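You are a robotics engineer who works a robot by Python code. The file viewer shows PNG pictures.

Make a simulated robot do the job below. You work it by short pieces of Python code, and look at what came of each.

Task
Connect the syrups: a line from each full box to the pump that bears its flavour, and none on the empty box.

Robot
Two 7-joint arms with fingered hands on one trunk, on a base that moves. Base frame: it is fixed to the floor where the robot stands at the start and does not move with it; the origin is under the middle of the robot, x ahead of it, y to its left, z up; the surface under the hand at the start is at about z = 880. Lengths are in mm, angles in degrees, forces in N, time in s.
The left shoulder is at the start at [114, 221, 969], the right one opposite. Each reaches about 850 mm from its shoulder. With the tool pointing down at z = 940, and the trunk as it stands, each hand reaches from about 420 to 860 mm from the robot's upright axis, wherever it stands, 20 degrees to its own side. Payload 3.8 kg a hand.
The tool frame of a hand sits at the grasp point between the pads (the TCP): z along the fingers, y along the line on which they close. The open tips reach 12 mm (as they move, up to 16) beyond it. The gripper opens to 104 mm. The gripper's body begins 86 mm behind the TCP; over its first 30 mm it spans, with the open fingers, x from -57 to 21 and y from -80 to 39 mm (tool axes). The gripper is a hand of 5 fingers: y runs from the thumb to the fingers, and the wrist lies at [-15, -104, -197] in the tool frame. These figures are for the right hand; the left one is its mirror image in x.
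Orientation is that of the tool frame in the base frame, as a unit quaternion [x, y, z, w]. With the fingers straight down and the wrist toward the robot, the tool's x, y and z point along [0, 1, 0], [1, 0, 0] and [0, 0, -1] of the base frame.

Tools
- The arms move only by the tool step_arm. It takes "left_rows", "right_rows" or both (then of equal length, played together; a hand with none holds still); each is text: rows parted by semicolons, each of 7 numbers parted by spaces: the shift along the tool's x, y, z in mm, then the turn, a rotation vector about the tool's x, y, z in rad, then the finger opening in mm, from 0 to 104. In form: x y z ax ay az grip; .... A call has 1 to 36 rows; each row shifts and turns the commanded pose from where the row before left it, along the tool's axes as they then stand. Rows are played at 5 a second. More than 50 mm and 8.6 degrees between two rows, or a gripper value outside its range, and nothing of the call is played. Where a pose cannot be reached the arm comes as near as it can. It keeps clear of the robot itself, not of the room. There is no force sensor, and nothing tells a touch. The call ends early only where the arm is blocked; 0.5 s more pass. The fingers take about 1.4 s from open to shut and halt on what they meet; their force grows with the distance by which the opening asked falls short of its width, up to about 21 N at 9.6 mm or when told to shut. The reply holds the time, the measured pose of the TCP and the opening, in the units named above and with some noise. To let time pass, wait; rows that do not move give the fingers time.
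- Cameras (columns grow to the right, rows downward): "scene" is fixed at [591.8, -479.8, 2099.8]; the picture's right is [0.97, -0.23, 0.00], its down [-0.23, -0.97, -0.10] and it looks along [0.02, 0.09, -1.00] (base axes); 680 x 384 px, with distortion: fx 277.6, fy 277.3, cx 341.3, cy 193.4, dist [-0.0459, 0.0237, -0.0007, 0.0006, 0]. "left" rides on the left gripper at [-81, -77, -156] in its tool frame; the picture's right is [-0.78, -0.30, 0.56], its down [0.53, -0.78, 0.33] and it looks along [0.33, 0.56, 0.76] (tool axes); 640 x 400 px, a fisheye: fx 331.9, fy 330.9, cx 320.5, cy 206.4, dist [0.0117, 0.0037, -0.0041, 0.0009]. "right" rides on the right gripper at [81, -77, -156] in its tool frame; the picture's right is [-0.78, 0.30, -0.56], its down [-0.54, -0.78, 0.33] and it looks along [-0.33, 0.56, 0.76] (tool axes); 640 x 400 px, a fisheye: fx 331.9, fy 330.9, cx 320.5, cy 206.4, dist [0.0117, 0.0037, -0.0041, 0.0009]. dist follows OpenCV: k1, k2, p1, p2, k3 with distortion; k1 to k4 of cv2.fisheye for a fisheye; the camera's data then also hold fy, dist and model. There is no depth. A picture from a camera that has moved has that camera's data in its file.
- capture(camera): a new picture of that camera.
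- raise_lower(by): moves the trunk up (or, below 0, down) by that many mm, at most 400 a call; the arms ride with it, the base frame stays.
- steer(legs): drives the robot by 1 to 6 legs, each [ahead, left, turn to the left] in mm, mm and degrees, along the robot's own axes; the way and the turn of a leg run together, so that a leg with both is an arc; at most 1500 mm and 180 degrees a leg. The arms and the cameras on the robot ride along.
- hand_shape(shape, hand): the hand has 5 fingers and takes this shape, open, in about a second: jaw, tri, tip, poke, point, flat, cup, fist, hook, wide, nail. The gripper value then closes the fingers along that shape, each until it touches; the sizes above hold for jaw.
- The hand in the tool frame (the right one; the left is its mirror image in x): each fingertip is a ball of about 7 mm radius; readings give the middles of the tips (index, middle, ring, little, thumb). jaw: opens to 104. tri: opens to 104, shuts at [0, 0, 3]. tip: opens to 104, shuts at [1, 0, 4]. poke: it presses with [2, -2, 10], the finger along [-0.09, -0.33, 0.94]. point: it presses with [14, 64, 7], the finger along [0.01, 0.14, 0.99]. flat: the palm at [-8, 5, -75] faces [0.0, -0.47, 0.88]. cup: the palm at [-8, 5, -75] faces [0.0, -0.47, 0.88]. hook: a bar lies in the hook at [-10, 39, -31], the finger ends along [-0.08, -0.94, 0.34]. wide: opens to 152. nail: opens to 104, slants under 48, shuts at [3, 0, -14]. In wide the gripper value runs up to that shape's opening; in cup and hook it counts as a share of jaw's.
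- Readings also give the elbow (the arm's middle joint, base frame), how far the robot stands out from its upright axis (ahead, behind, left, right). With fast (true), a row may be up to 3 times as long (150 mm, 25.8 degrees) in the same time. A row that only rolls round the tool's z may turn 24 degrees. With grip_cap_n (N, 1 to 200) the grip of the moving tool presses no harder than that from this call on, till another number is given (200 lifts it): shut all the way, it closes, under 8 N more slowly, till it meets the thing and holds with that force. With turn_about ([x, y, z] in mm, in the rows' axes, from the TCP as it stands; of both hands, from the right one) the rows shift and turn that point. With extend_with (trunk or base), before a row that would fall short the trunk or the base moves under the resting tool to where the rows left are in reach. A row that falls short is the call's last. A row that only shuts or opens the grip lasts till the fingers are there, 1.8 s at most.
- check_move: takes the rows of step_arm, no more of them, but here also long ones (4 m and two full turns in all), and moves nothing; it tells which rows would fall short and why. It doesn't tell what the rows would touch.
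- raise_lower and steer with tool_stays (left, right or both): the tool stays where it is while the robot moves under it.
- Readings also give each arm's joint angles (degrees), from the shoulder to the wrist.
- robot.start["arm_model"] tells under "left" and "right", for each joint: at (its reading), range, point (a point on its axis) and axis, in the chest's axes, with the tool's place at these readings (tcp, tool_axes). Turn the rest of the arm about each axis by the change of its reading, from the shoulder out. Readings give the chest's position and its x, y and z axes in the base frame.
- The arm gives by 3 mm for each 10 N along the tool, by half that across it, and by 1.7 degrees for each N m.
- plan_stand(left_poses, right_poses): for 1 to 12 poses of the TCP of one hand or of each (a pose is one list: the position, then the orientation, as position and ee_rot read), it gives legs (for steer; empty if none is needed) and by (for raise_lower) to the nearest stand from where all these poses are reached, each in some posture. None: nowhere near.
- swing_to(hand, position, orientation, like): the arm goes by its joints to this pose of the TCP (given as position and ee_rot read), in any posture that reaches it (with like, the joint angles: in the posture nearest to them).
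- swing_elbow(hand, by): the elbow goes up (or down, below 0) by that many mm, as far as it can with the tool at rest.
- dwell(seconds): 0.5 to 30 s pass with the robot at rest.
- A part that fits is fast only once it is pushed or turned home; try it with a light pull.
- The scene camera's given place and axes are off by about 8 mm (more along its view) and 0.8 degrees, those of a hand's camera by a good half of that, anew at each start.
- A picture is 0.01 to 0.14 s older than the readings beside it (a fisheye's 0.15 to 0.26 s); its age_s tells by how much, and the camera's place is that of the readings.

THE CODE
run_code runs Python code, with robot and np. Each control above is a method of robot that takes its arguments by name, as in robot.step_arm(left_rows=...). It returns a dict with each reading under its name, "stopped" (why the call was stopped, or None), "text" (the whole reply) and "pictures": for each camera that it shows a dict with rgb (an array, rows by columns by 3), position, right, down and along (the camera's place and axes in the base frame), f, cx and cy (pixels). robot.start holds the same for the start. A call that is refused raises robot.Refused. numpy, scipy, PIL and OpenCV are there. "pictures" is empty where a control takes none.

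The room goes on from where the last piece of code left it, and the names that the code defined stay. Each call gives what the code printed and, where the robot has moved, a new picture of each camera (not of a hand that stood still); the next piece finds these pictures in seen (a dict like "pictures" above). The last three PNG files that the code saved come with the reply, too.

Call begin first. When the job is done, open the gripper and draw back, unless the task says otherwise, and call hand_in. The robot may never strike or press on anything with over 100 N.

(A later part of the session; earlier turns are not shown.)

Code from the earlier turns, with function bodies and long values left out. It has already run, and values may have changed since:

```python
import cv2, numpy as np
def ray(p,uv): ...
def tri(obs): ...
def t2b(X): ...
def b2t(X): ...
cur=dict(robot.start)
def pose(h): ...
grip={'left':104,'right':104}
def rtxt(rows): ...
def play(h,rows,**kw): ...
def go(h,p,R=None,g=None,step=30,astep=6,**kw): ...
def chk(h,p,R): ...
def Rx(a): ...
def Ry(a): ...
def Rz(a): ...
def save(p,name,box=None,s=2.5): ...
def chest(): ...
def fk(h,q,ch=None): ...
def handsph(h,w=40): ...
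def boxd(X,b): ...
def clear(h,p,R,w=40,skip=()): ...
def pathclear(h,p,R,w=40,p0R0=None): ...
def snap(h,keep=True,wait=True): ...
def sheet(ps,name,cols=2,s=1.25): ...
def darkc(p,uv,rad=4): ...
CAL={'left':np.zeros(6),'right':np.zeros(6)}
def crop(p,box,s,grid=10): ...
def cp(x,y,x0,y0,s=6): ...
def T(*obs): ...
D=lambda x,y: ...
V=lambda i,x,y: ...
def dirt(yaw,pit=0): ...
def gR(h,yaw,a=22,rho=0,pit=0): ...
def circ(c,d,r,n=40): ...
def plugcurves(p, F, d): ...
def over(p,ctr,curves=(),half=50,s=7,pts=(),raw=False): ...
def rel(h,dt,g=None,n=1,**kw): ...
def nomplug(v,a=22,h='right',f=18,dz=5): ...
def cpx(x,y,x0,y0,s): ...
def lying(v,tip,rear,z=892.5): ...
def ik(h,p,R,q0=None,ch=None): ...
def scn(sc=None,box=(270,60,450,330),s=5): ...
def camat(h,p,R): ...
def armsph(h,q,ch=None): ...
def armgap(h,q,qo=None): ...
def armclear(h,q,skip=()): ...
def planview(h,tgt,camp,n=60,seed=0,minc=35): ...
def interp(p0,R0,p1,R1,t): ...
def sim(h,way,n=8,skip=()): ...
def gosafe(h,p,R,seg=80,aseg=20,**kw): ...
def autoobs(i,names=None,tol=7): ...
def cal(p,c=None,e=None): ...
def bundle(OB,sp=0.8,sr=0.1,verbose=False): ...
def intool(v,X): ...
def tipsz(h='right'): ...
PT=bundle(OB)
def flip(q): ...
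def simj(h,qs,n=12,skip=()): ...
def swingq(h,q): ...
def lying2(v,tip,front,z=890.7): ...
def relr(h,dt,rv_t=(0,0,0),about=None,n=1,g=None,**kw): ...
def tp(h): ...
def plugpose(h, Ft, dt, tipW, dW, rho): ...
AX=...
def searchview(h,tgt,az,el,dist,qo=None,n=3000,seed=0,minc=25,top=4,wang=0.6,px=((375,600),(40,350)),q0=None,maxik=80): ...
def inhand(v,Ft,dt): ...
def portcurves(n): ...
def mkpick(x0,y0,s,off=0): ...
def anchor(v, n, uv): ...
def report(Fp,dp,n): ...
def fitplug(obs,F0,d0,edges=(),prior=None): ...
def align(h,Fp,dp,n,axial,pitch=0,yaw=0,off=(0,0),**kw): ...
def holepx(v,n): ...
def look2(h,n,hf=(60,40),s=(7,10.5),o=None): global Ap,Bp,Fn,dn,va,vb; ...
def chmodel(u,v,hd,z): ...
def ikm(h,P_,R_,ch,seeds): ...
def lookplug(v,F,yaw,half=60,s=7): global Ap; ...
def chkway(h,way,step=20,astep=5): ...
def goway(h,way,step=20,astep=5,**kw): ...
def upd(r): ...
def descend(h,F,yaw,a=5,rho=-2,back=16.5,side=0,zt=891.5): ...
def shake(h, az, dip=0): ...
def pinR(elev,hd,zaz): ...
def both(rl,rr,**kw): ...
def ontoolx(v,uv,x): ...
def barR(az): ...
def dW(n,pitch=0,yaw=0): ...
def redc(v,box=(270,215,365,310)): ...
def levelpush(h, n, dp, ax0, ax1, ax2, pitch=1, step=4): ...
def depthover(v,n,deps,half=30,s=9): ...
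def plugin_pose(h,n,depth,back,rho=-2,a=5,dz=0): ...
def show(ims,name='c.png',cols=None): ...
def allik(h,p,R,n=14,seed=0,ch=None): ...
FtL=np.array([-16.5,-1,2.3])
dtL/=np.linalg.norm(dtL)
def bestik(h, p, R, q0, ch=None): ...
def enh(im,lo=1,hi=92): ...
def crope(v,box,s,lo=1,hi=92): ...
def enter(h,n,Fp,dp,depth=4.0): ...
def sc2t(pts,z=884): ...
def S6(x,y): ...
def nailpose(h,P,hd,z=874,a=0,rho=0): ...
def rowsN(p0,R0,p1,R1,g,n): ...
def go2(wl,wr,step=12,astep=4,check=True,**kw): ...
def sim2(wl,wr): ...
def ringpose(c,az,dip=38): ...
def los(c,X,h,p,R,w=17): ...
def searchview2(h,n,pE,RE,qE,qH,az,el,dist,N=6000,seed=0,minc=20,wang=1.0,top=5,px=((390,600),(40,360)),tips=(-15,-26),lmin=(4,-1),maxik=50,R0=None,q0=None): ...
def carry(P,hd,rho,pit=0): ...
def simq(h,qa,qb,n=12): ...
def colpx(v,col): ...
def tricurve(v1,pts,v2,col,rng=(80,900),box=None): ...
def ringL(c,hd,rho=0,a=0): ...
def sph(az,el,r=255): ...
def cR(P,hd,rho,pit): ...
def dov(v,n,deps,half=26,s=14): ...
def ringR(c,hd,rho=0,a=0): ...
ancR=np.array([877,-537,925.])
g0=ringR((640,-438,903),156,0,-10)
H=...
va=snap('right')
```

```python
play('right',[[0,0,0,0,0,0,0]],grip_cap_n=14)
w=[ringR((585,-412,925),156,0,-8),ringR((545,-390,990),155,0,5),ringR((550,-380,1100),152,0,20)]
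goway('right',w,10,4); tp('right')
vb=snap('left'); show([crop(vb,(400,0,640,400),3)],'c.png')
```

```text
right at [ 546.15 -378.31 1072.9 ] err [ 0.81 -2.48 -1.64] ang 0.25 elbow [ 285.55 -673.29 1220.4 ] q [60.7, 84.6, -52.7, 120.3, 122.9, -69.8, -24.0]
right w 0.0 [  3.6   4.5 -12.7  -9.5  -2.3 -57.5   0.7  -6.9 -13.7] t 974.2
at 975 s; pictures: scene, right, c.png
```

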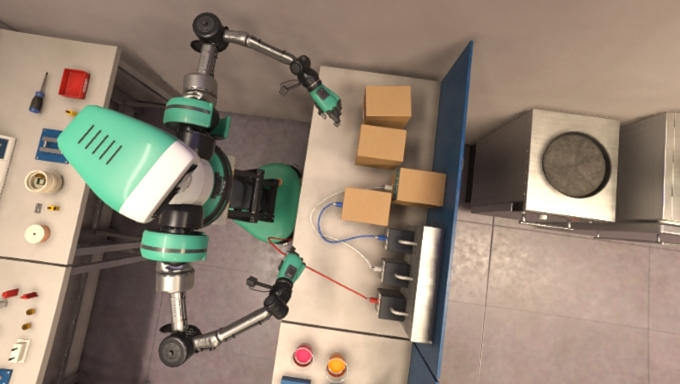

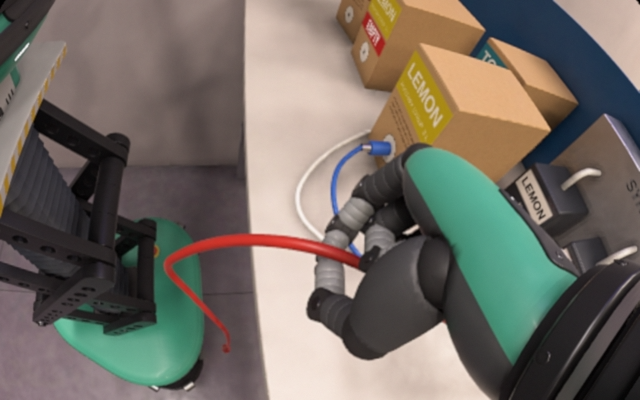

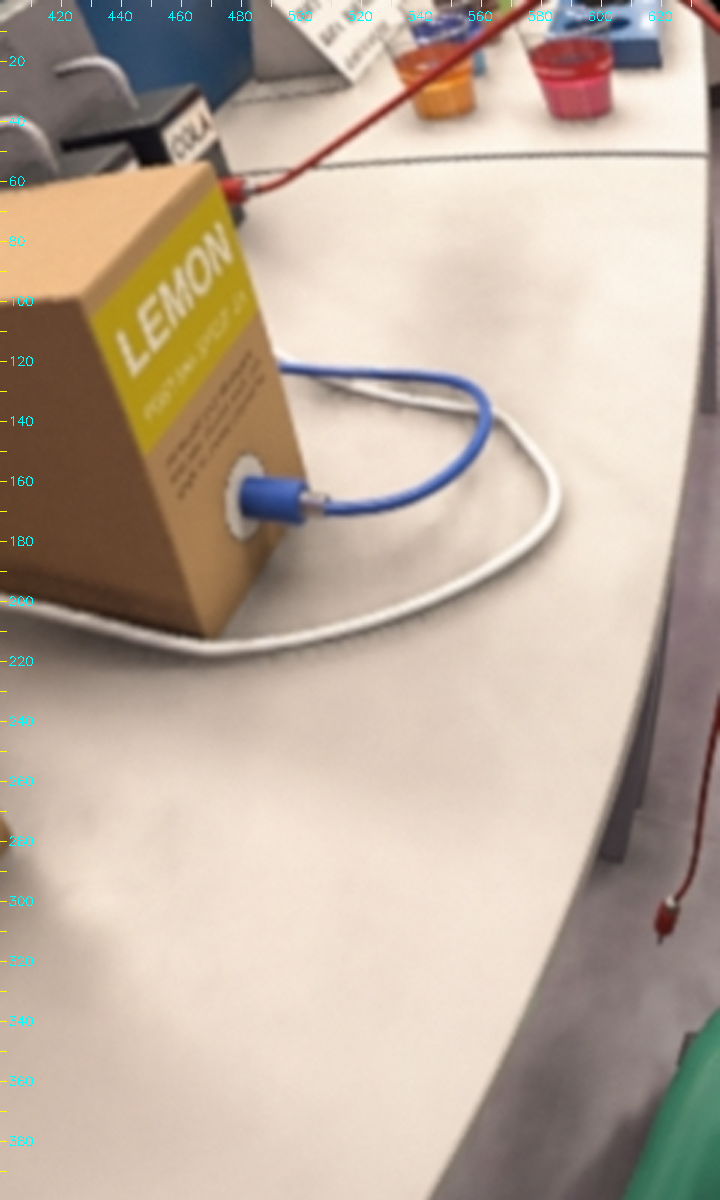

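```python
w=[ringR((558,-345,1220),145,0,35),ringR((560,-260,1310),135,0,45)]
goway('right',w,10,4); tp('right')
vb=snap('left'); va=snap('right',wait=False); show([crop(vb,(400,0,640,400),3)],'c.png')
```

```text
right at [ 549.27 -248.03 1288.8 ] err [-0.29 -0.59 -0.69] ang 0.34 elbow [ 398.04 -625.07 1229.6 ] q [86.6, 60.1, -48.9, 110.9, 129.5, -75.7, 29.7]
right w 0.0 [  3.6   4.5 -12.7  -9.5  -2.3 -57.5   0.6  -5.  -15.1] t 984.0
at 985 s; pictures: scene, right, c.png
```

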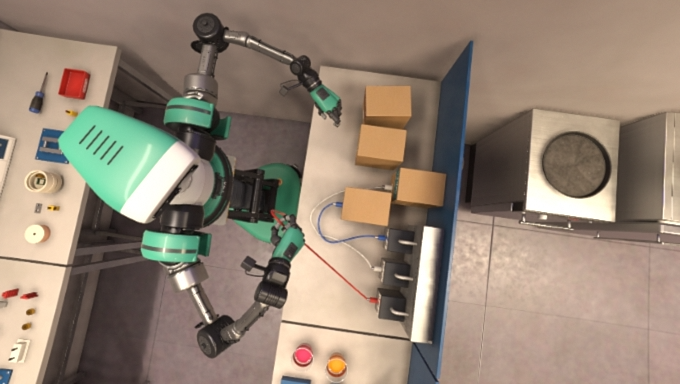

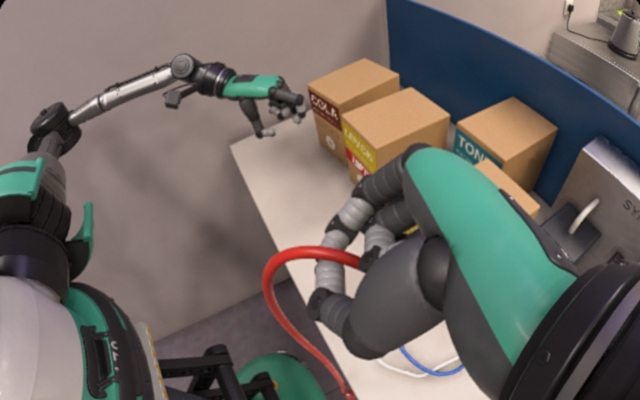

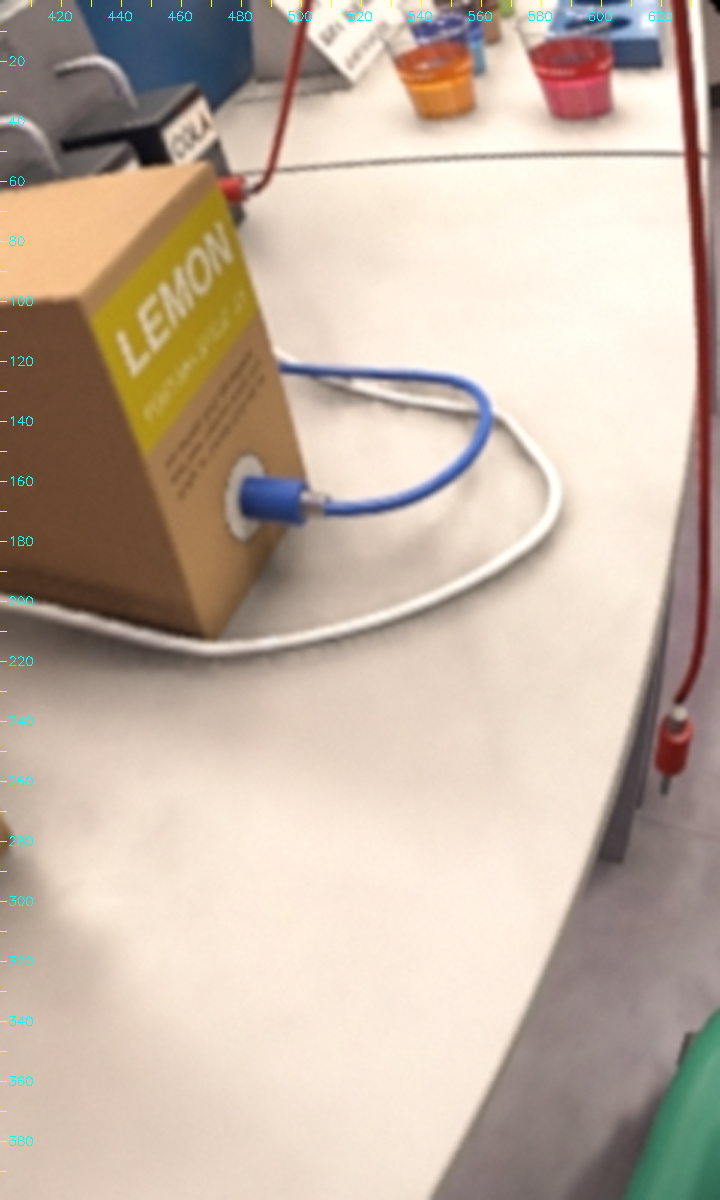

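```python
w=[ringR((535,-200,1380),130,0,52),ringR((540,-90,1420),122,0,56)]
print(chkway('right',w,10,4)); goway('right',w,10,4); tp('right')
vb=snap('left'); va=snap('right',wait=False); show([crop(vb,(400,0,640,400),3)],'c.png')
```

```text
True
right at [ 529.98  -71.09 1401.3 ] err [-0.76  1.25 -1.67] ang 0.33 elbow [ 466.41 -531.67 1312.6 ] q [107.6, 36.1, -58.7, 106.6, 113.1, -59.4, 70.7]
right w 0.0 [  4.8   0.5 -13.9  -9.2  -1.9 -59.   -3.2  -3.6 -16.2] t 993.0
at 994 s; pictures: scene, right, c.png
```

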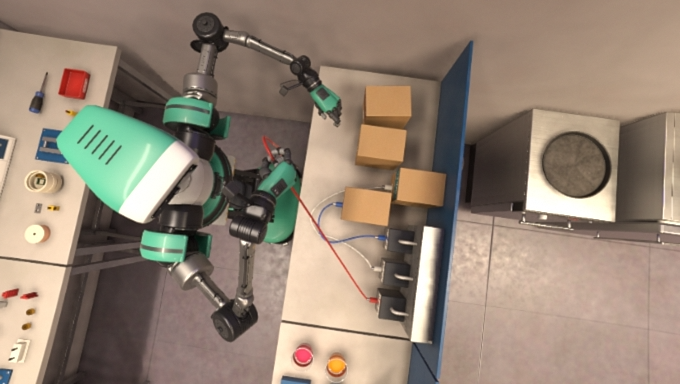

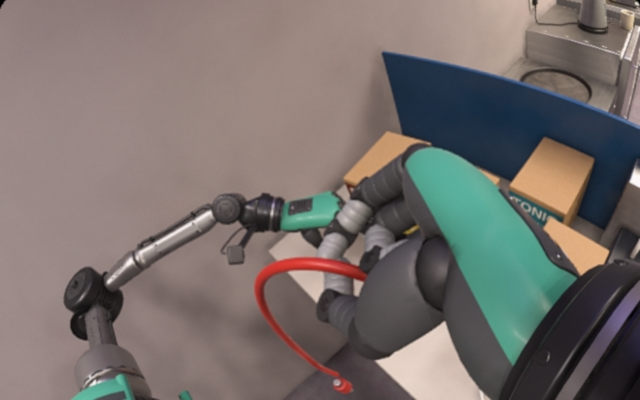

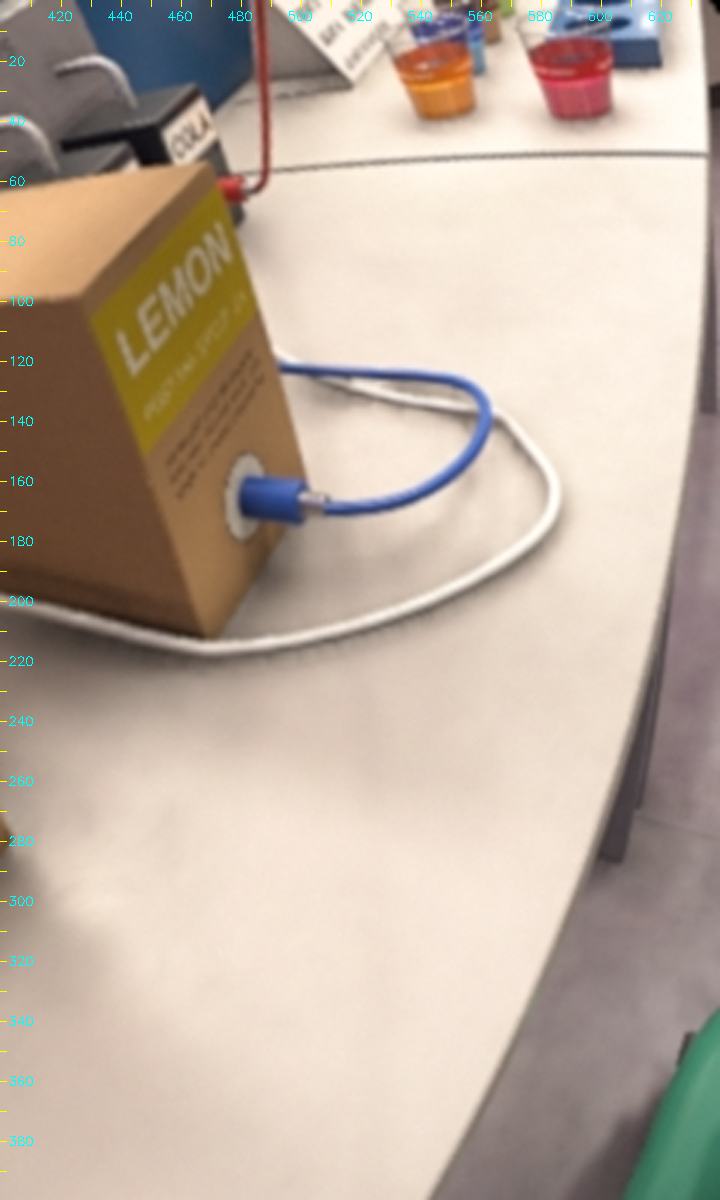

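```python
play('right',[[0,0,0,0,0,0,0]],grip_cap_n=9); tp('right')
va=snap('right'); sc=robot.capture(camera='scene')['pictures']['scene']; print(CAL.keys())
show([crop(sc,(240,110,330,200),9),crop(va,(240,240,400,400),5)],'c.png')
```

```text
right w 0.0 [  4.8   0.5 -13.9  -9.2  -1.9 -59.   -3.2  -3.6 -16.2] t 997.6
dict_keys(['left', 'right'])
at 998 s; pictures: scene, c.png
```

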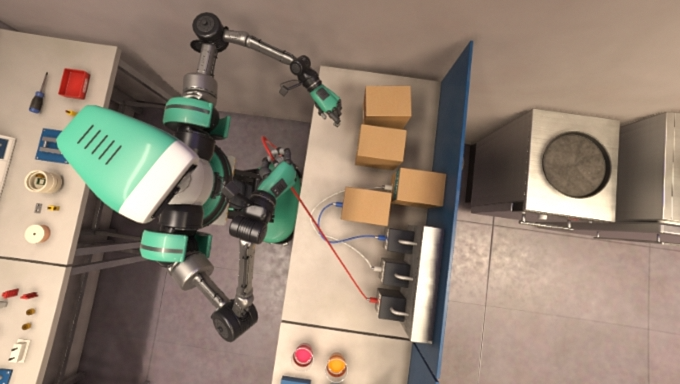

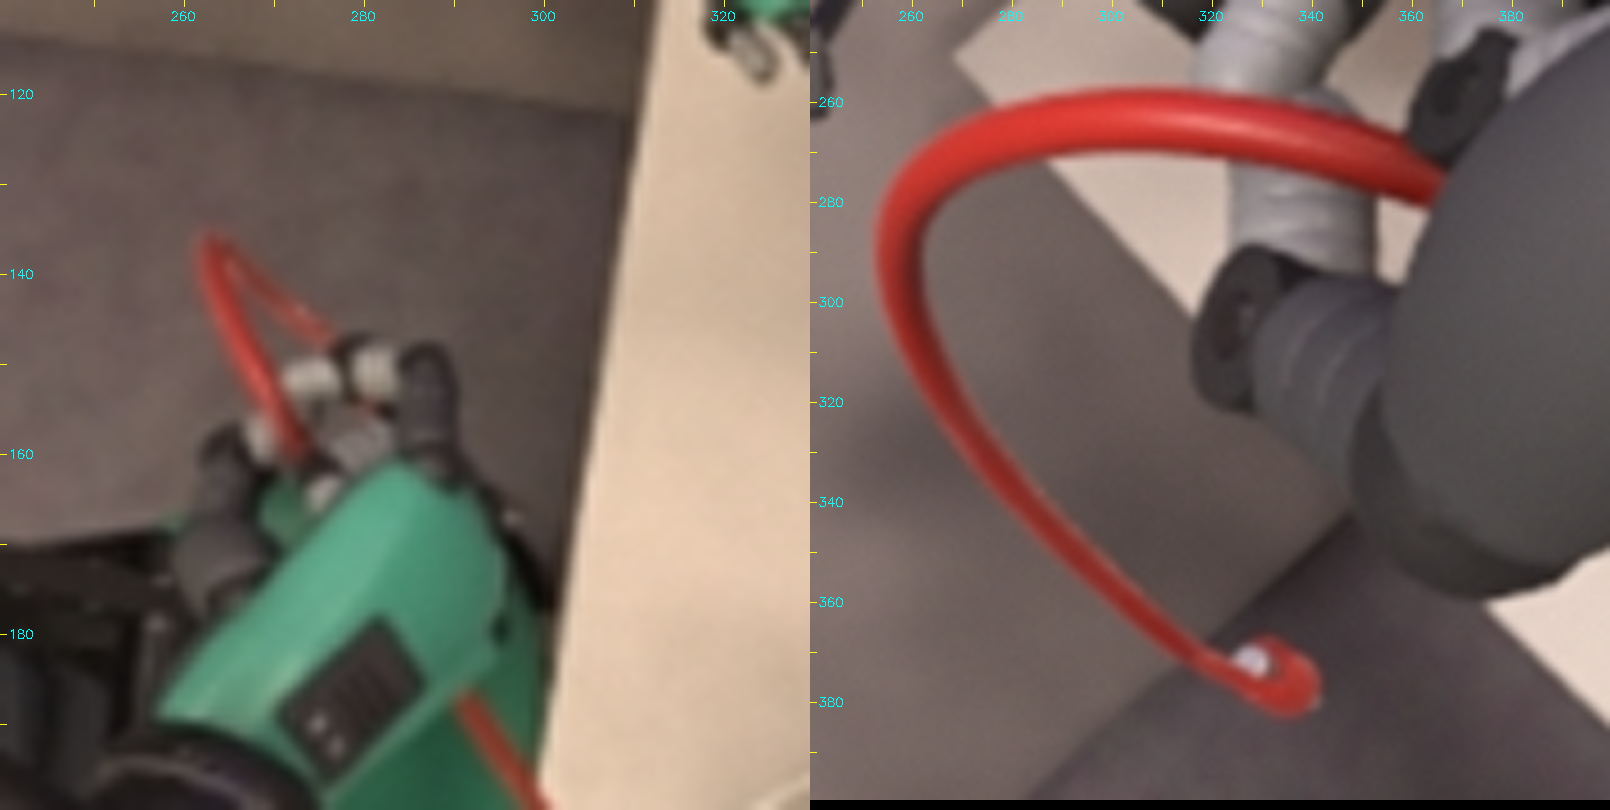

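```python
q=cal(va); X=q['position']+ray(q,(333,376))[0]*465; print('r1 about',b2t(X).round())
print('bc',b2t(PT['bc']),b2t(AX['bc']))
RHO=18
pE,RE=plugpose('left',FtL,dtL,PT['bc']-12*AX['bc'],dW('bc',9),RHO); pH,RH=plugpose('left',FtL,dtL,PT['bc']+28*AX['bc'],dW('bc',1),RHO)
for p,R in ((pE,RE),(pH,RH)):
    q,e,el=bestik('left',p,R,[80,60,-70,100,60,-95,110]); print('ins',q.round(),round(e,1),el.round(),armclear('left',q))
for P in ((600,200),(630,260),(600,60)):
  for hd in (-30,0,25,50,75,100):
    R=gR('left',hd,5,4); p=t2b([P[0],P[1],893]); q,e,el=bestik('left',p,R,[80,50,-90,95,-110,100,-60+hd*0.8]); print(P,hd,q.round(),'unflipped q7 %.0f'%flip(q)[6],round(e,1),el.round(),armclear('left',q,('table',)))
```

```text
r1 about [ 470.  -15. 1122.]
bc [763.38 245.15 924.44] [0.99 0.11 0.  ]
ins [ 66.  67. -73.  96.  56. -83. 130.] 0.0 [ 344.  315. 1178.] (np.float64(10.4), 'cola')
ins [ 81.  56. -87.  77.  66. -86. 121.] 0.0 [ 401.  284. 1195.] (np.float64(-1.2), 'cola')
(600, 200) -30 [  94.   79. -117.  124. -139.   77.  -61.] unflipped q7 119 0.0 [ 299.  338. 1223.] (np.float64(94.4), 'wall')
(600, 200) 0 [  97.   68. -118.  117. -125.   91.  -34.] unflipped q7 146 0.0 [ 351.  318. 1228.] (np.float64(64.9), 'empty')
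(600, 200) 25 [  99.   60. -121.  108. -109.   95.  -14.] unflipped q7 166 0.0 [ 384.  299. 1237.] (np.float64(47.6), 'empty')
(600, 200) 50 [ 100.   55. -122.   98.  -93.   97.    3.] unflipped q7 -177 0.0 [ 405.  284. 1241.] (np.float64(41.7), 'cola')
(600, 200) 75 [  99.   53. -121.   88.  -80.   96.   18.] unflipped q7 -162 0.0 [ 414.  277. 1239.] (np.float64(26.7), 'empty')
(600, 200) 100 [  98.   54. -120.   81.  -68.   95.   33.] unflipped q7 -147 0.0 [ 412.  278. 1234.] (np.float64(14.8), 'cola')
(630, 260) -30 [  83.   82. -103.  114. -137.   71.  -73.] unflipped q7 107 0.0 [ 286.  340. 1215.] (np.float64(79.6), 'empty')
(630, 260) 0 [  91.   71. -111.  107. -126.   86.  -46.] unflipped q7 134 0.0 [ 336.  325. 1220.] (np.float64(37.9), 'cola')
(630, 260) 25 [  98.   63. -119.   98. -111.   92.  -25.] unflipped q7 155 0.0 [ 375.  305. 1233.] (np.float64(16.5), 'cola')
(630, 260) 50 [  99.   56. -121.   86.  -96.   96.   -9.] unflipped q7 171 0.0 [ 402.  286. 1236.] (np.float64(11.7), 'cola')
(630, 260) 75 [  98.   52. -121.   75.  -81.   97.    6.] unflipped q7 -174 0.0 [ 418.  272. 1234.] (np.float64(1.5), 'cola')
(630, 260) 100 [  96.   50. -121.   65.  -69.   97.   20.] unflipped q7 -160 0.0 [ 424.  267. 1228.] (np.float64(-12.2), 'cola')
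(600, 60) -30 [  95.   54. -118.  125. -132.   89.  -39.] unflipped q7 141 0.0 [ 413.  277. 1227.] (np.float64(95.6), 'lemon')
(600, 60) 0 [  98.   44. -119.  115. -112.   95.  -14.] unflipped q7 166 0.0 [ 448.  241. 1238.] (np.float64(69.6), 'empty')
(600, 60) 25 [ 101.   37. -123.  106.  -95.   95.    4.] unflipped q7 -176 0.0 [ 466.  216. 1252.] (np.float64(43.5), 'empty')
(600, 60) 50 [  99.   36. -120.   97.  -82.   96.   19.] unflipped q7 -161 0.0 [ 470.  210. 1244.] (np.float64(38.7), 'empty')
(600, 60) 75 [  98.   37. -119.   90.  -71.   94.   34.] unflipped q7 -146 0.0 [ 468.  214. 1239.] (np.float64(28.8), 'empty')
(600, 60) 100 [  97.   40. -118.   86.  -62.   89.   50.] unflipped q7 -130 0.0 [ 459.  227. 1235.] (np.float64(12.0), 'empty')
at 998 s; pictures: none, as the robot has not moved
```

```python
ql=np.array(cur['left_joint angles']); LINE=t2b(np.array([[470,-15,z] for z in range(1060,1420,20)],float))
def flipcheck(q):
    m=1e9
    for t in np.linspace(0,1,13):
        A_,ra=armsph('left',q+(flip(q)-q)*t); m=min(m,(np.linalg.norm(A_[:,None]-LINE[None],axis=2).min(1)-ra).min())
    print('to red %.0f'%m,end=' '); simq('left',q,flip(q))
print(ql,flip(ql)); flipcheck(ql)
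pF=t2b([660,180,1130]); RF=gR('left',238,10,-28); q,e,el=ik('left',pF,RF,ql); print(q.round(),e,el.round()); flipcheck(q)
```

```text
[100.9  97.8 -98.2 117.7 128.2 -36.1 -35.3] [100.9  97.8 -98.2 117.7 -51.8  36.1 144.7]
to red 156 clear (np.float64(53.8), 'cola') gap 241
[104.  98. -97. 110. 135. -41. -41.] 0.0010262379654890675 [ 204.  348. 1229.]
to red 206 clear (np.float64(68.5), 'cola') gap 270
at 998 s; pictures: none, as the robot has not moved
```

```python
goway('left',[(pF,RF)],20,5)
q=np.array(cur['left_joint angles']); flipcheck(q)
swingq('left',flip(q))
upd(robot.hand_shape(shape='tri',hand='left')); grip['left']=104
play('left',[[0,0,0,0,0,0,30]])
w=[(t2b([660,270,1090]),gR('left',222,0,-15))]
sim('left',w); print(chkway('left',w))
w2=[ringR((590,-40,1400),112,0,55),ringR((640,0,1370),100,0,52),ringR((650,10,1270),95,0,50),ringR((620,-60,1150),92,0,45),ringR((595,-130,1000),90,0,35),ringR((590,-150,940),90,0,25)]
sim('right',w2)
```

```text
left at [ 659.53  179.9  1129.6 ] err [-0.47 -0.1  -0.4 ] ang 0.54 elbow [ 207.73  348.17 1229.9 ] q [102.8, 98.4, -96.0, 109.3, 135.7, -41.2, -42.0]
to red 207 clear (np.float64(67.1), 'cola') gap 271
swung [81.3, 99.1, -74.7, 109.5, -39.7, 40.5, 136.2] [ 658.32  179.44 1128.4 ] elbow [ 204.6   348.79 1239.  ]
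to [ 660.  270. 1090.] ikerr 0.0 gap 295 (np.float64(34.4), 'wall') elbow vmax 349 q [ 82.  91. -73.  89. -47.  63. 120.]
True
to [ 584.06  -21.29 1382.63] ikerr 0.0 gap 242 (np.float64(300.6), 'lemon') elbow vmax -499 q [114.  29. -68. 100. 102. -55.  81.]
to [ 638.24   18.62 1351.63] ikerr 0.0 gap 188 (np.float64(268.8), 'lemon') elbow vmax -460 q [117.  21. -77.  94.  88. -54.  94.]
to [ 649.93   28.05 1250.99] ikerr 0.0 gap 123 (np.float64(177.8), 'lemon') elbow vmax -461 q [113.  21. -86. 103.  71. -50. 110.]
to [ 620.93  -43.69 1129.49] ikerr 0.0 gap 126 (np.float64(77.6), 'lemon') elbow vmax -470 q [105.  35. -94. 123.  52. -51. 121.]
to [ 596.5  -117.54  976.98] ikerr 0.0 gap 195 (np.float64(53.6), 'lemon') elbow vmax -530 q [  93.   43. -108.  131.   28.  -54.  125.]
to [ 591.5  -141.73  915.17] ikerr 0.0 gap 288 (np.float64(18.7), 'table') elbow vmax -548 q [  91.   40. -114.  128.   25.  -59.  122.]
at 1011 s; pictures: scene, left
```

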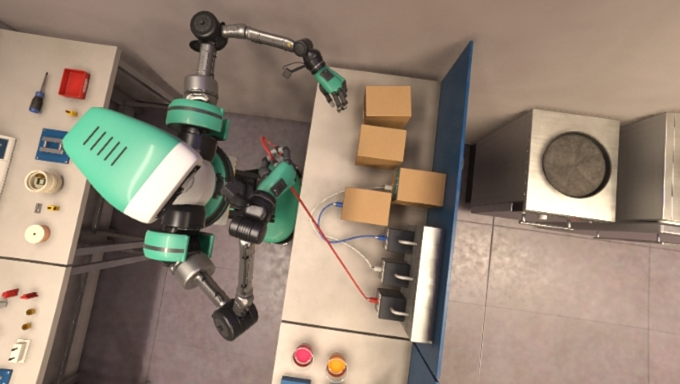

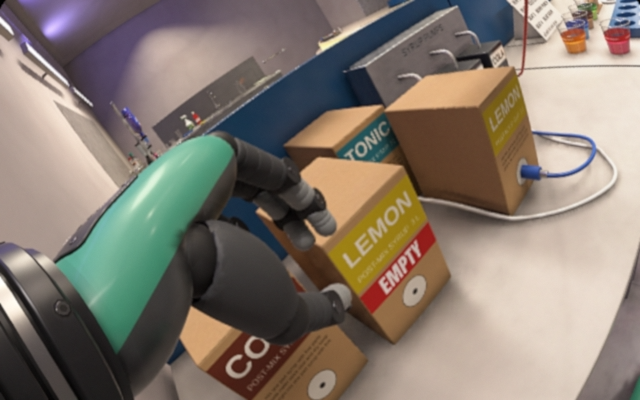

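```python
goway('left',[(t2b([660,258,1090]),gR('left',222,0,-15))],20,5)
goway('right',w2[:2],8,3); tp('right')
robot.dwell(seconds=2)
va=snap('right'); vb=snap('left',wait=False); sc=scn(box=(260,90,420,320),s=5)
```

```text
left at [ 660.57  260.64 1091.2 ] err [0.57 2.64 1.2 ] ang 0.29 elbow [ 242.34  346.46 1234.9 ] q [77.6, 90.9, -70.3, 90.4, -46.8, 61.9, 120.6]
right at [ 637.17   19.11 1351.1 ] err [-1.07  0.49 -0.53] ang 0.63 elbow [ 486.51 -462.36 1350.2 ] q [115.7, 21.1, -76.9, 95.1, 86.3, -53.4, 94.5]
right w 0.0 [  5.9  -0.7 -15.5  -9.2  -1.9 -59.   -2.5  -2.8 -16.5] t 1016.6
at 1020 s; pictures: scene, right, left, s.png
```

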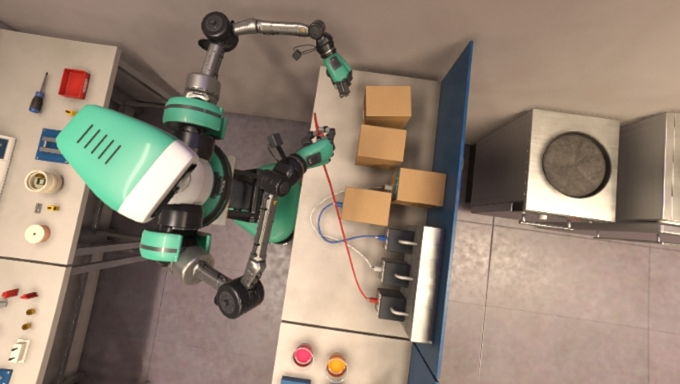

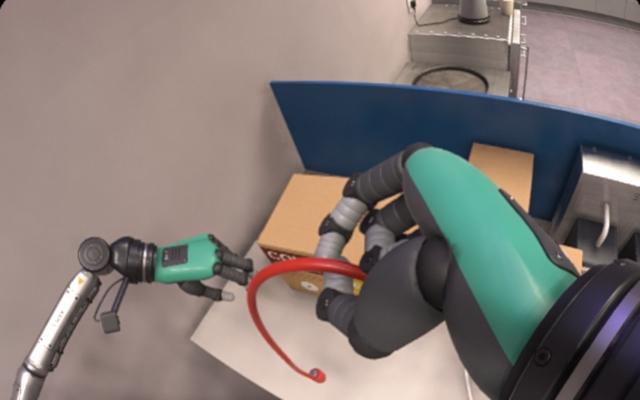

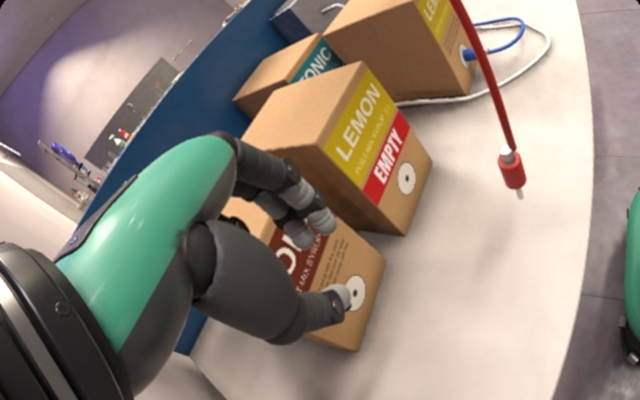

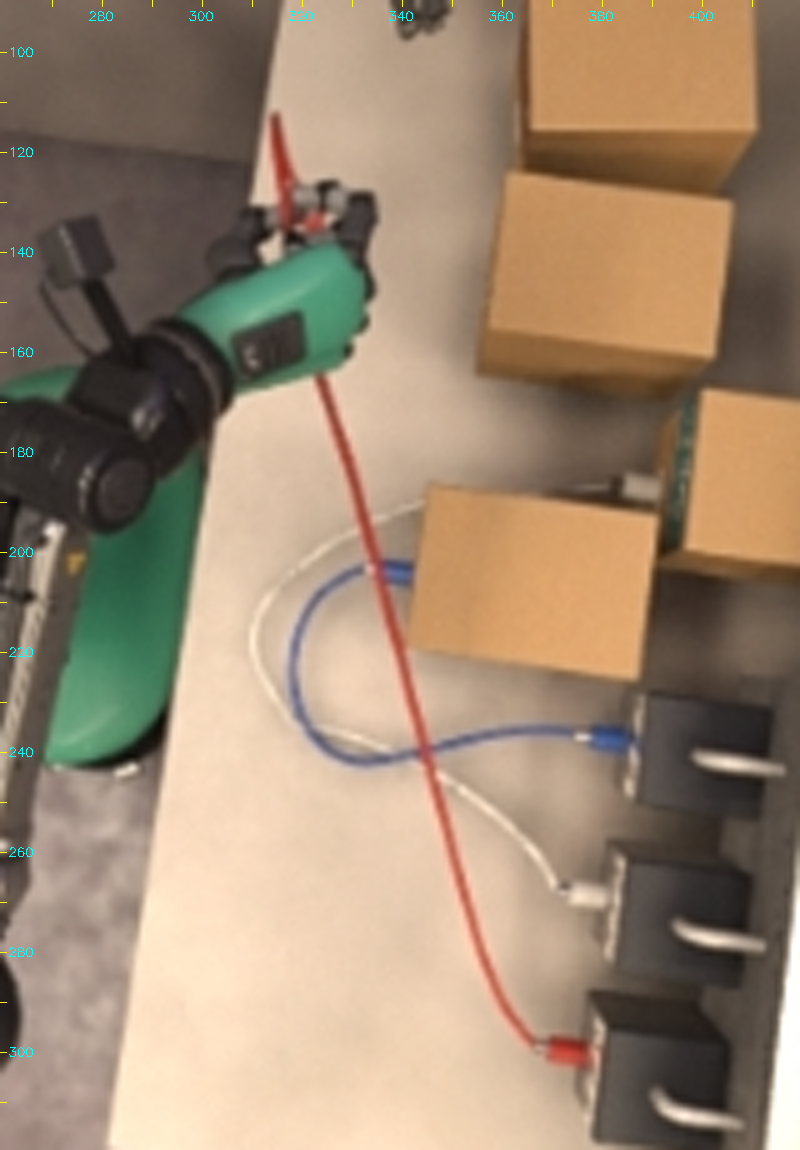

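```python
X,rs=tri([(cal(va),(317,375)),(cal(vb),(511,170))]); print('r1',b2t(X),rs)
def ringnow(): 
    p,R=pose('right'); return b2t(p+R@np.array([3,-1.5,-26]))
print('ring',ringnow())
w=[ringR((600,0,1340),78,0,50),ringR((595,-5,1270),72,0,48)]
sim('right',w+[ringR((590,-60,1150),75,0,45),ringR((580,-130,1000),78,0,35)]); print(chkway('right',w))
```

```text
r1 [604.31 120.96 984.5 ] [array([-0.1,  0.3]), array([-0.5,  0.1])]
ring [ 639.29    0.31 1369.83]
to [ 605.21   17.28 1320.99] ikerr 0.0 gap 253 (np.float64(254.4), 'lemon') elbow vmax -444 q [125.  18. -83. 108.  70. -69. 133.]
to [ 601.78   11.   1250.37] ikerr 0.0 gap 209 (np.float64(198.1), 'lemon') elbow vmax -434 q [123.  16. -89. 115.  62. -73. 145.]
to [ 595.66  -44.68 1129.49] ikerr 0.0 gap 206 (np.float64(108.8), 'lemon') elbow vmax -441 q [ 114.   25. -102.  129.   45.  -68.  151.]
to [ 584.06 -118.13  976.98] ikerr 0.0 gap 221 (np.float64(79.5), 'table') elbow vmax -488 q [ 104.   32. -120.  133.   25.  -65.  150.]
True
at 1023 s; pictures: scene
```

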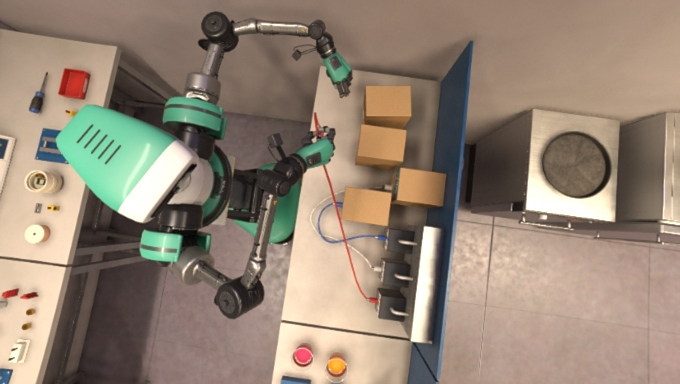

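```python
goway('right',[ringR((605,0,1338),74,0,50)],8,3); tp('right')
robot.dwell(seconds=1.5)
va=snap('right'); vb=snap('left',wait=False); sc=scn(box=(260,90,420,320),s=5); show([crop(vb,(340,0,640,300),3)],'c.png')
```

```text
right at [ 612.34   16.54 1320.7 ] err [ 0.94 -0.34  1.71] ang 0.44 elbow [ 467.79 -439.55 1395.  ] q [127.1, 16.2, -84.4, 106.6, 70.1, -71.0, 135.6]
right w 0.0 [  5.9  -0.7 -15.5  -9.2  -1.9 -59.   -2.5  -2.8 -16.5] t 1027.8
at 1030 s; pictures: scene, right, s.png, c.png
```

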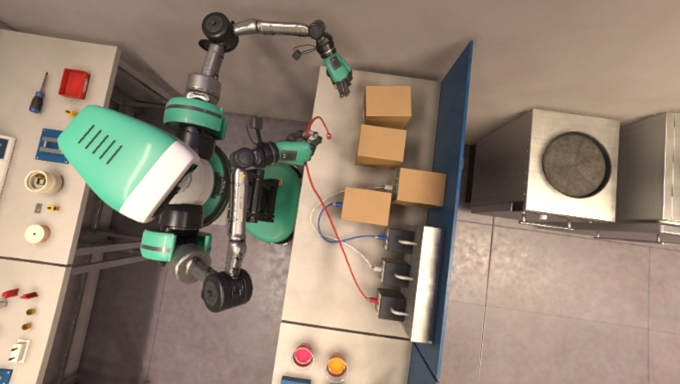

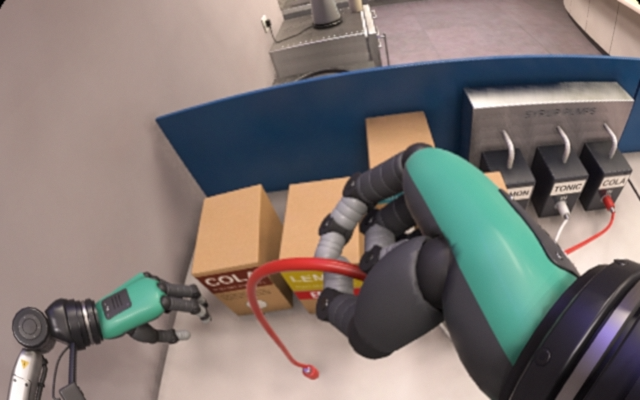

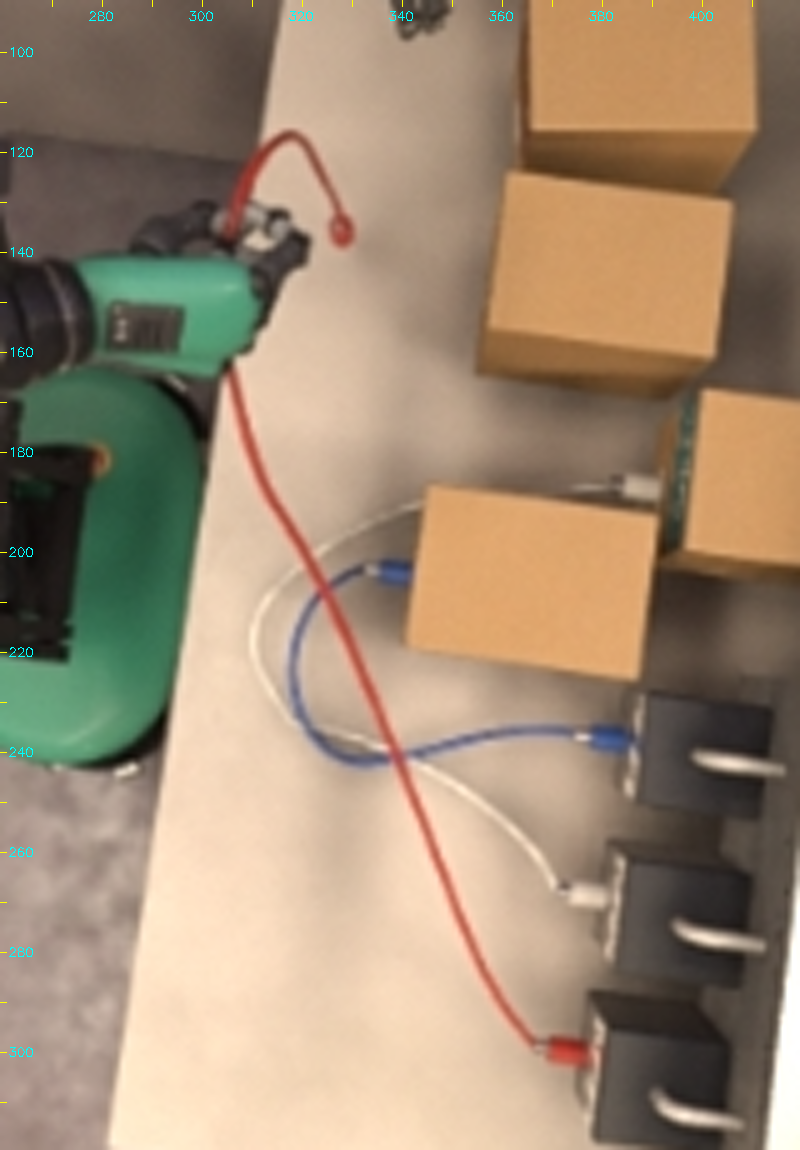

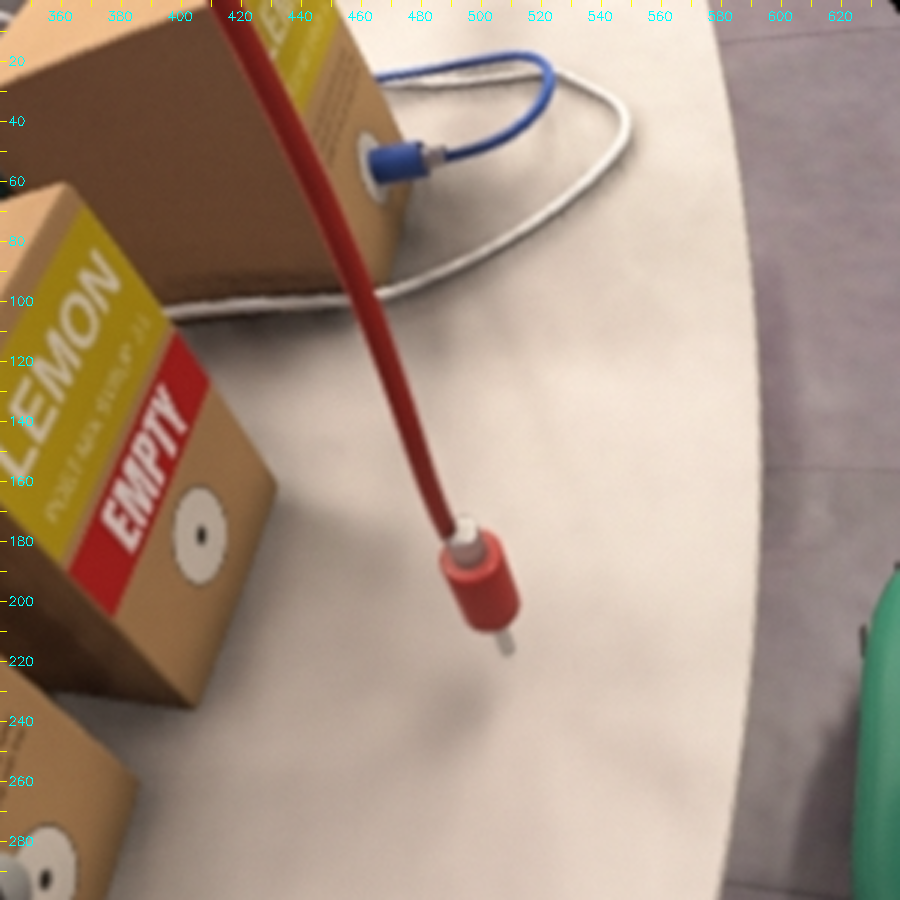

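```python
show([crop(va,(280,340,340,400),12)],'c.png')
X1,rs=tri([(cal(va),(307.5,369.5)),(cal(vb),(494.5,177))]); print('ferrule',b2t(X1),rs)
X2,rs=tri([(cal(va),(311.5,373)),(cal(vb),(500,193))]); print('body',b2t(X2),rs)
```

```text
ferrule [623.26 120.89 974.05] [array([0.1, 0.7]), array([-1.1, -0. ])]
body [623.29 121.39 948.69] [array([0. , 0.2]), array([-0.4, -0. ])]
at 1030 s; pictures: c.png
```

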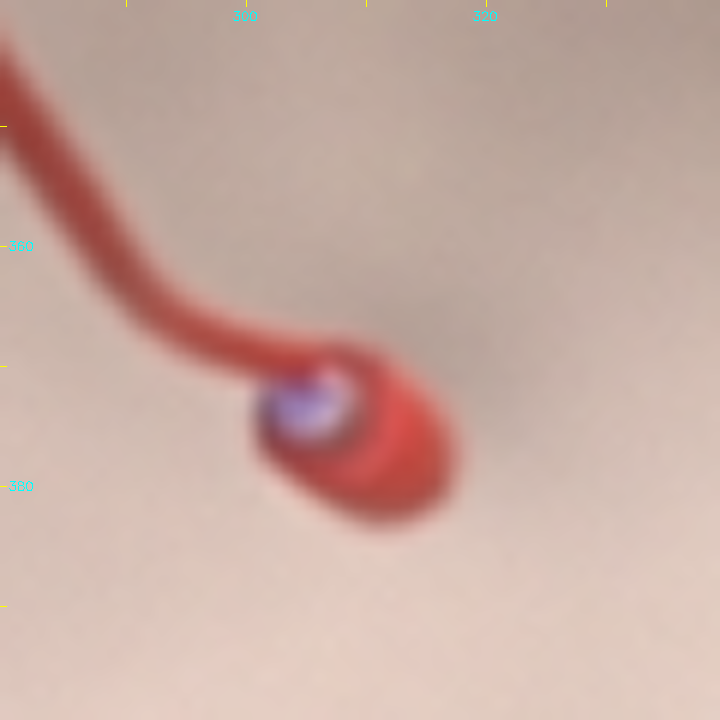

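```python
w=[ringR((632,12,1335),74,0,50)]
goway('right',w,6,3); robot.dwell(seconds=1.5)
w=[ringR((630,10,1311),74,0,50),ringR((595,-35,1295),74,0,50),ringR((570,-70,1240),76,0,48)]
goway('right',w,7,3); tp('right')
va=snap('right'); vb=snap('left',wait=False); sc=scn(box=(260,90,420,320),s=5); show([crop(vb,(340,0,640,300),3)],'c.png')
```

```text
right at [ 640.01   30.7  1317.7 ] err [1.61 1.82 1.71] ang 0.22 elbow [ 472.36 -422.7  1391.6 ] q [125.8, 13.3, -86.1, 100.8, 68.9, -68.3, 133.6]
right at [ 572.98  -53.09 1221.  ] err [-2.66  0.48  0.63] ang 0.16 elbow [ 462.63 -504.52 1366.2 ] q [123.0, 30.7, -91.4, 131.4, 60.4, -69.3, 145.5]
right w 0.0 [  5.9  -0.7 -15.5  -9.2  -1.9 -59.   -2.5  -2.8 -16.5] t 1039.8
at 1040 s; pictures: scene, right, s.png, c.png
```

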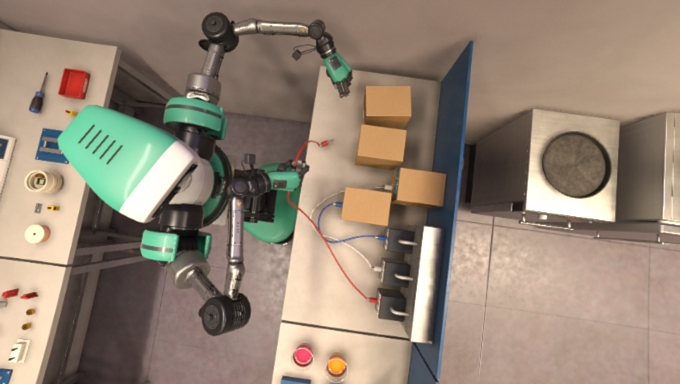

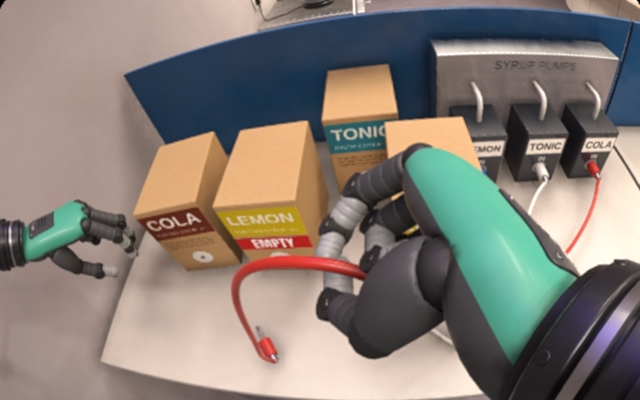

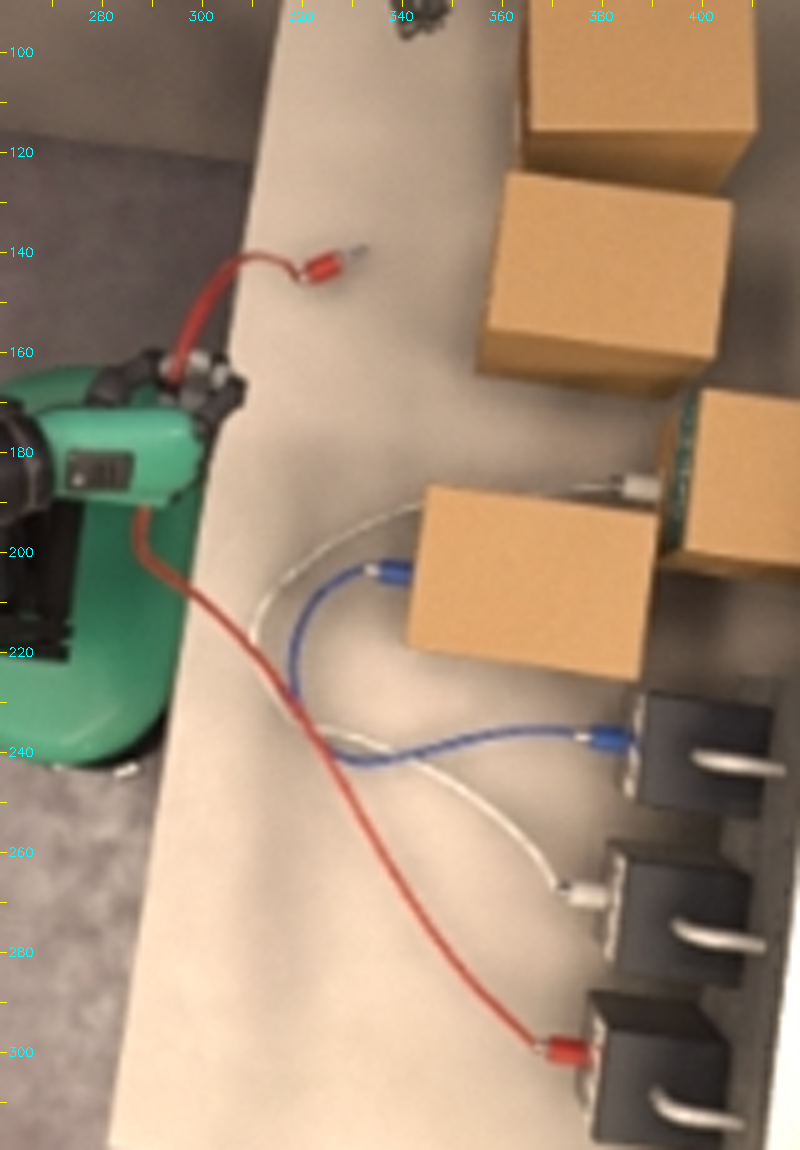

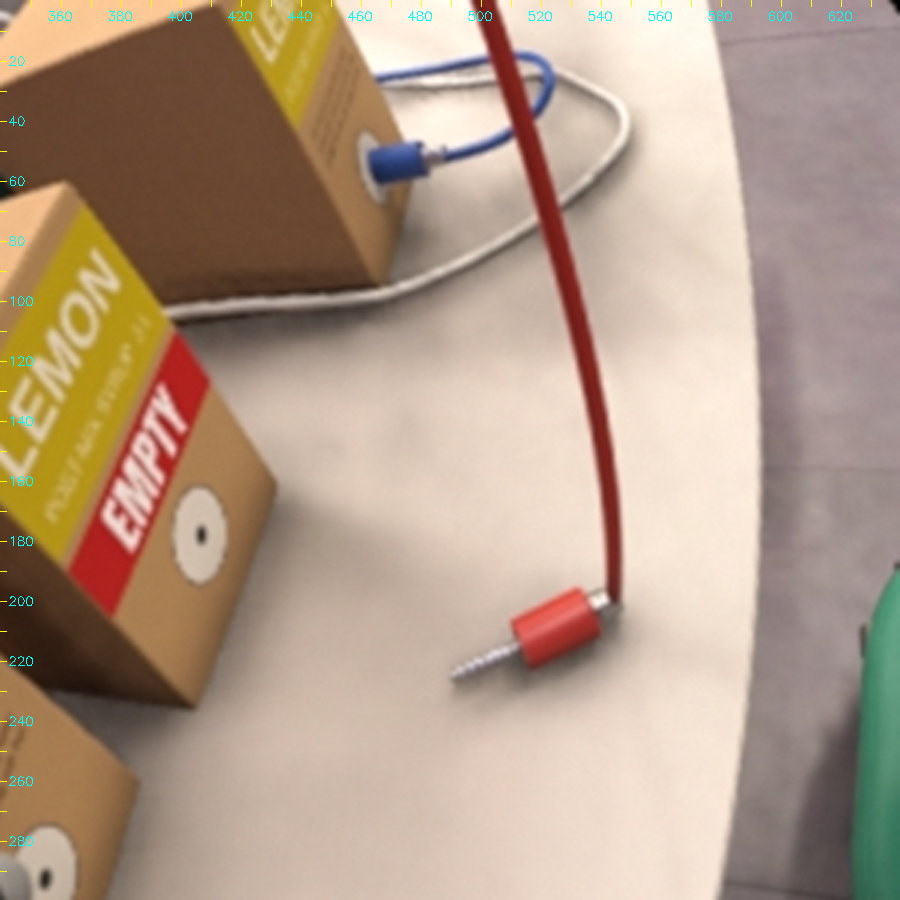

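```python
w=[ringR((580,-170,1168),84,0,42),ringR((590,-245,1070),88,0,30)]
sim('right',w+[ringR((595,-282,985),88,0,20)]); print(chkway('right',w,8,3))
goway('right',w,8,3); tp('right')
va=snap('right'); vb=snap('left',wait=False); sc=scn(box=(260,90,420,350),s=5); show([crop(vb,(340,0,640,300),3)],'c.png')
```

```text
to [ 583.08 -155.07 1146.67] ikerr 0.0 gap 239 (np.float64(123.7), 'lemon') elbow vmax -521 q [ 117.   56. -101.  142.   57.  -55.  123.]
to [ 591.86 -234.66 1045.98] ikerr 3.4 gap 311 (np.float64(77.8), 'lemon') elbow vmax -613 q [ 142.   56. -144.  142.   47.  -38.  119.]
to [ 596.71 -275.98  959.54] ikerr 0.0 gap 342 (np.float64(63.7), 'table') elbow vmax -617 q [ 127.   57. -145.  138.   33.  -44.  117.]
True
right at [ 592.19 -235.95 1045.3 ] err [ 0.33 -1.29 -0.68] ang 0.34 elbow [ 366.28 -644.44 1261.7 ] q [113.5, 68.0, -114.6, 142.3, 50.2, -50.0, 103.9]
right w 0.0 [  5.9  -0.7 -15.5  -9.2  -1.9 -59.   -2.5  -2.8 -16.5] t 1047.2
at 1048 s; pictures: scene, right, s.png, c.png
```

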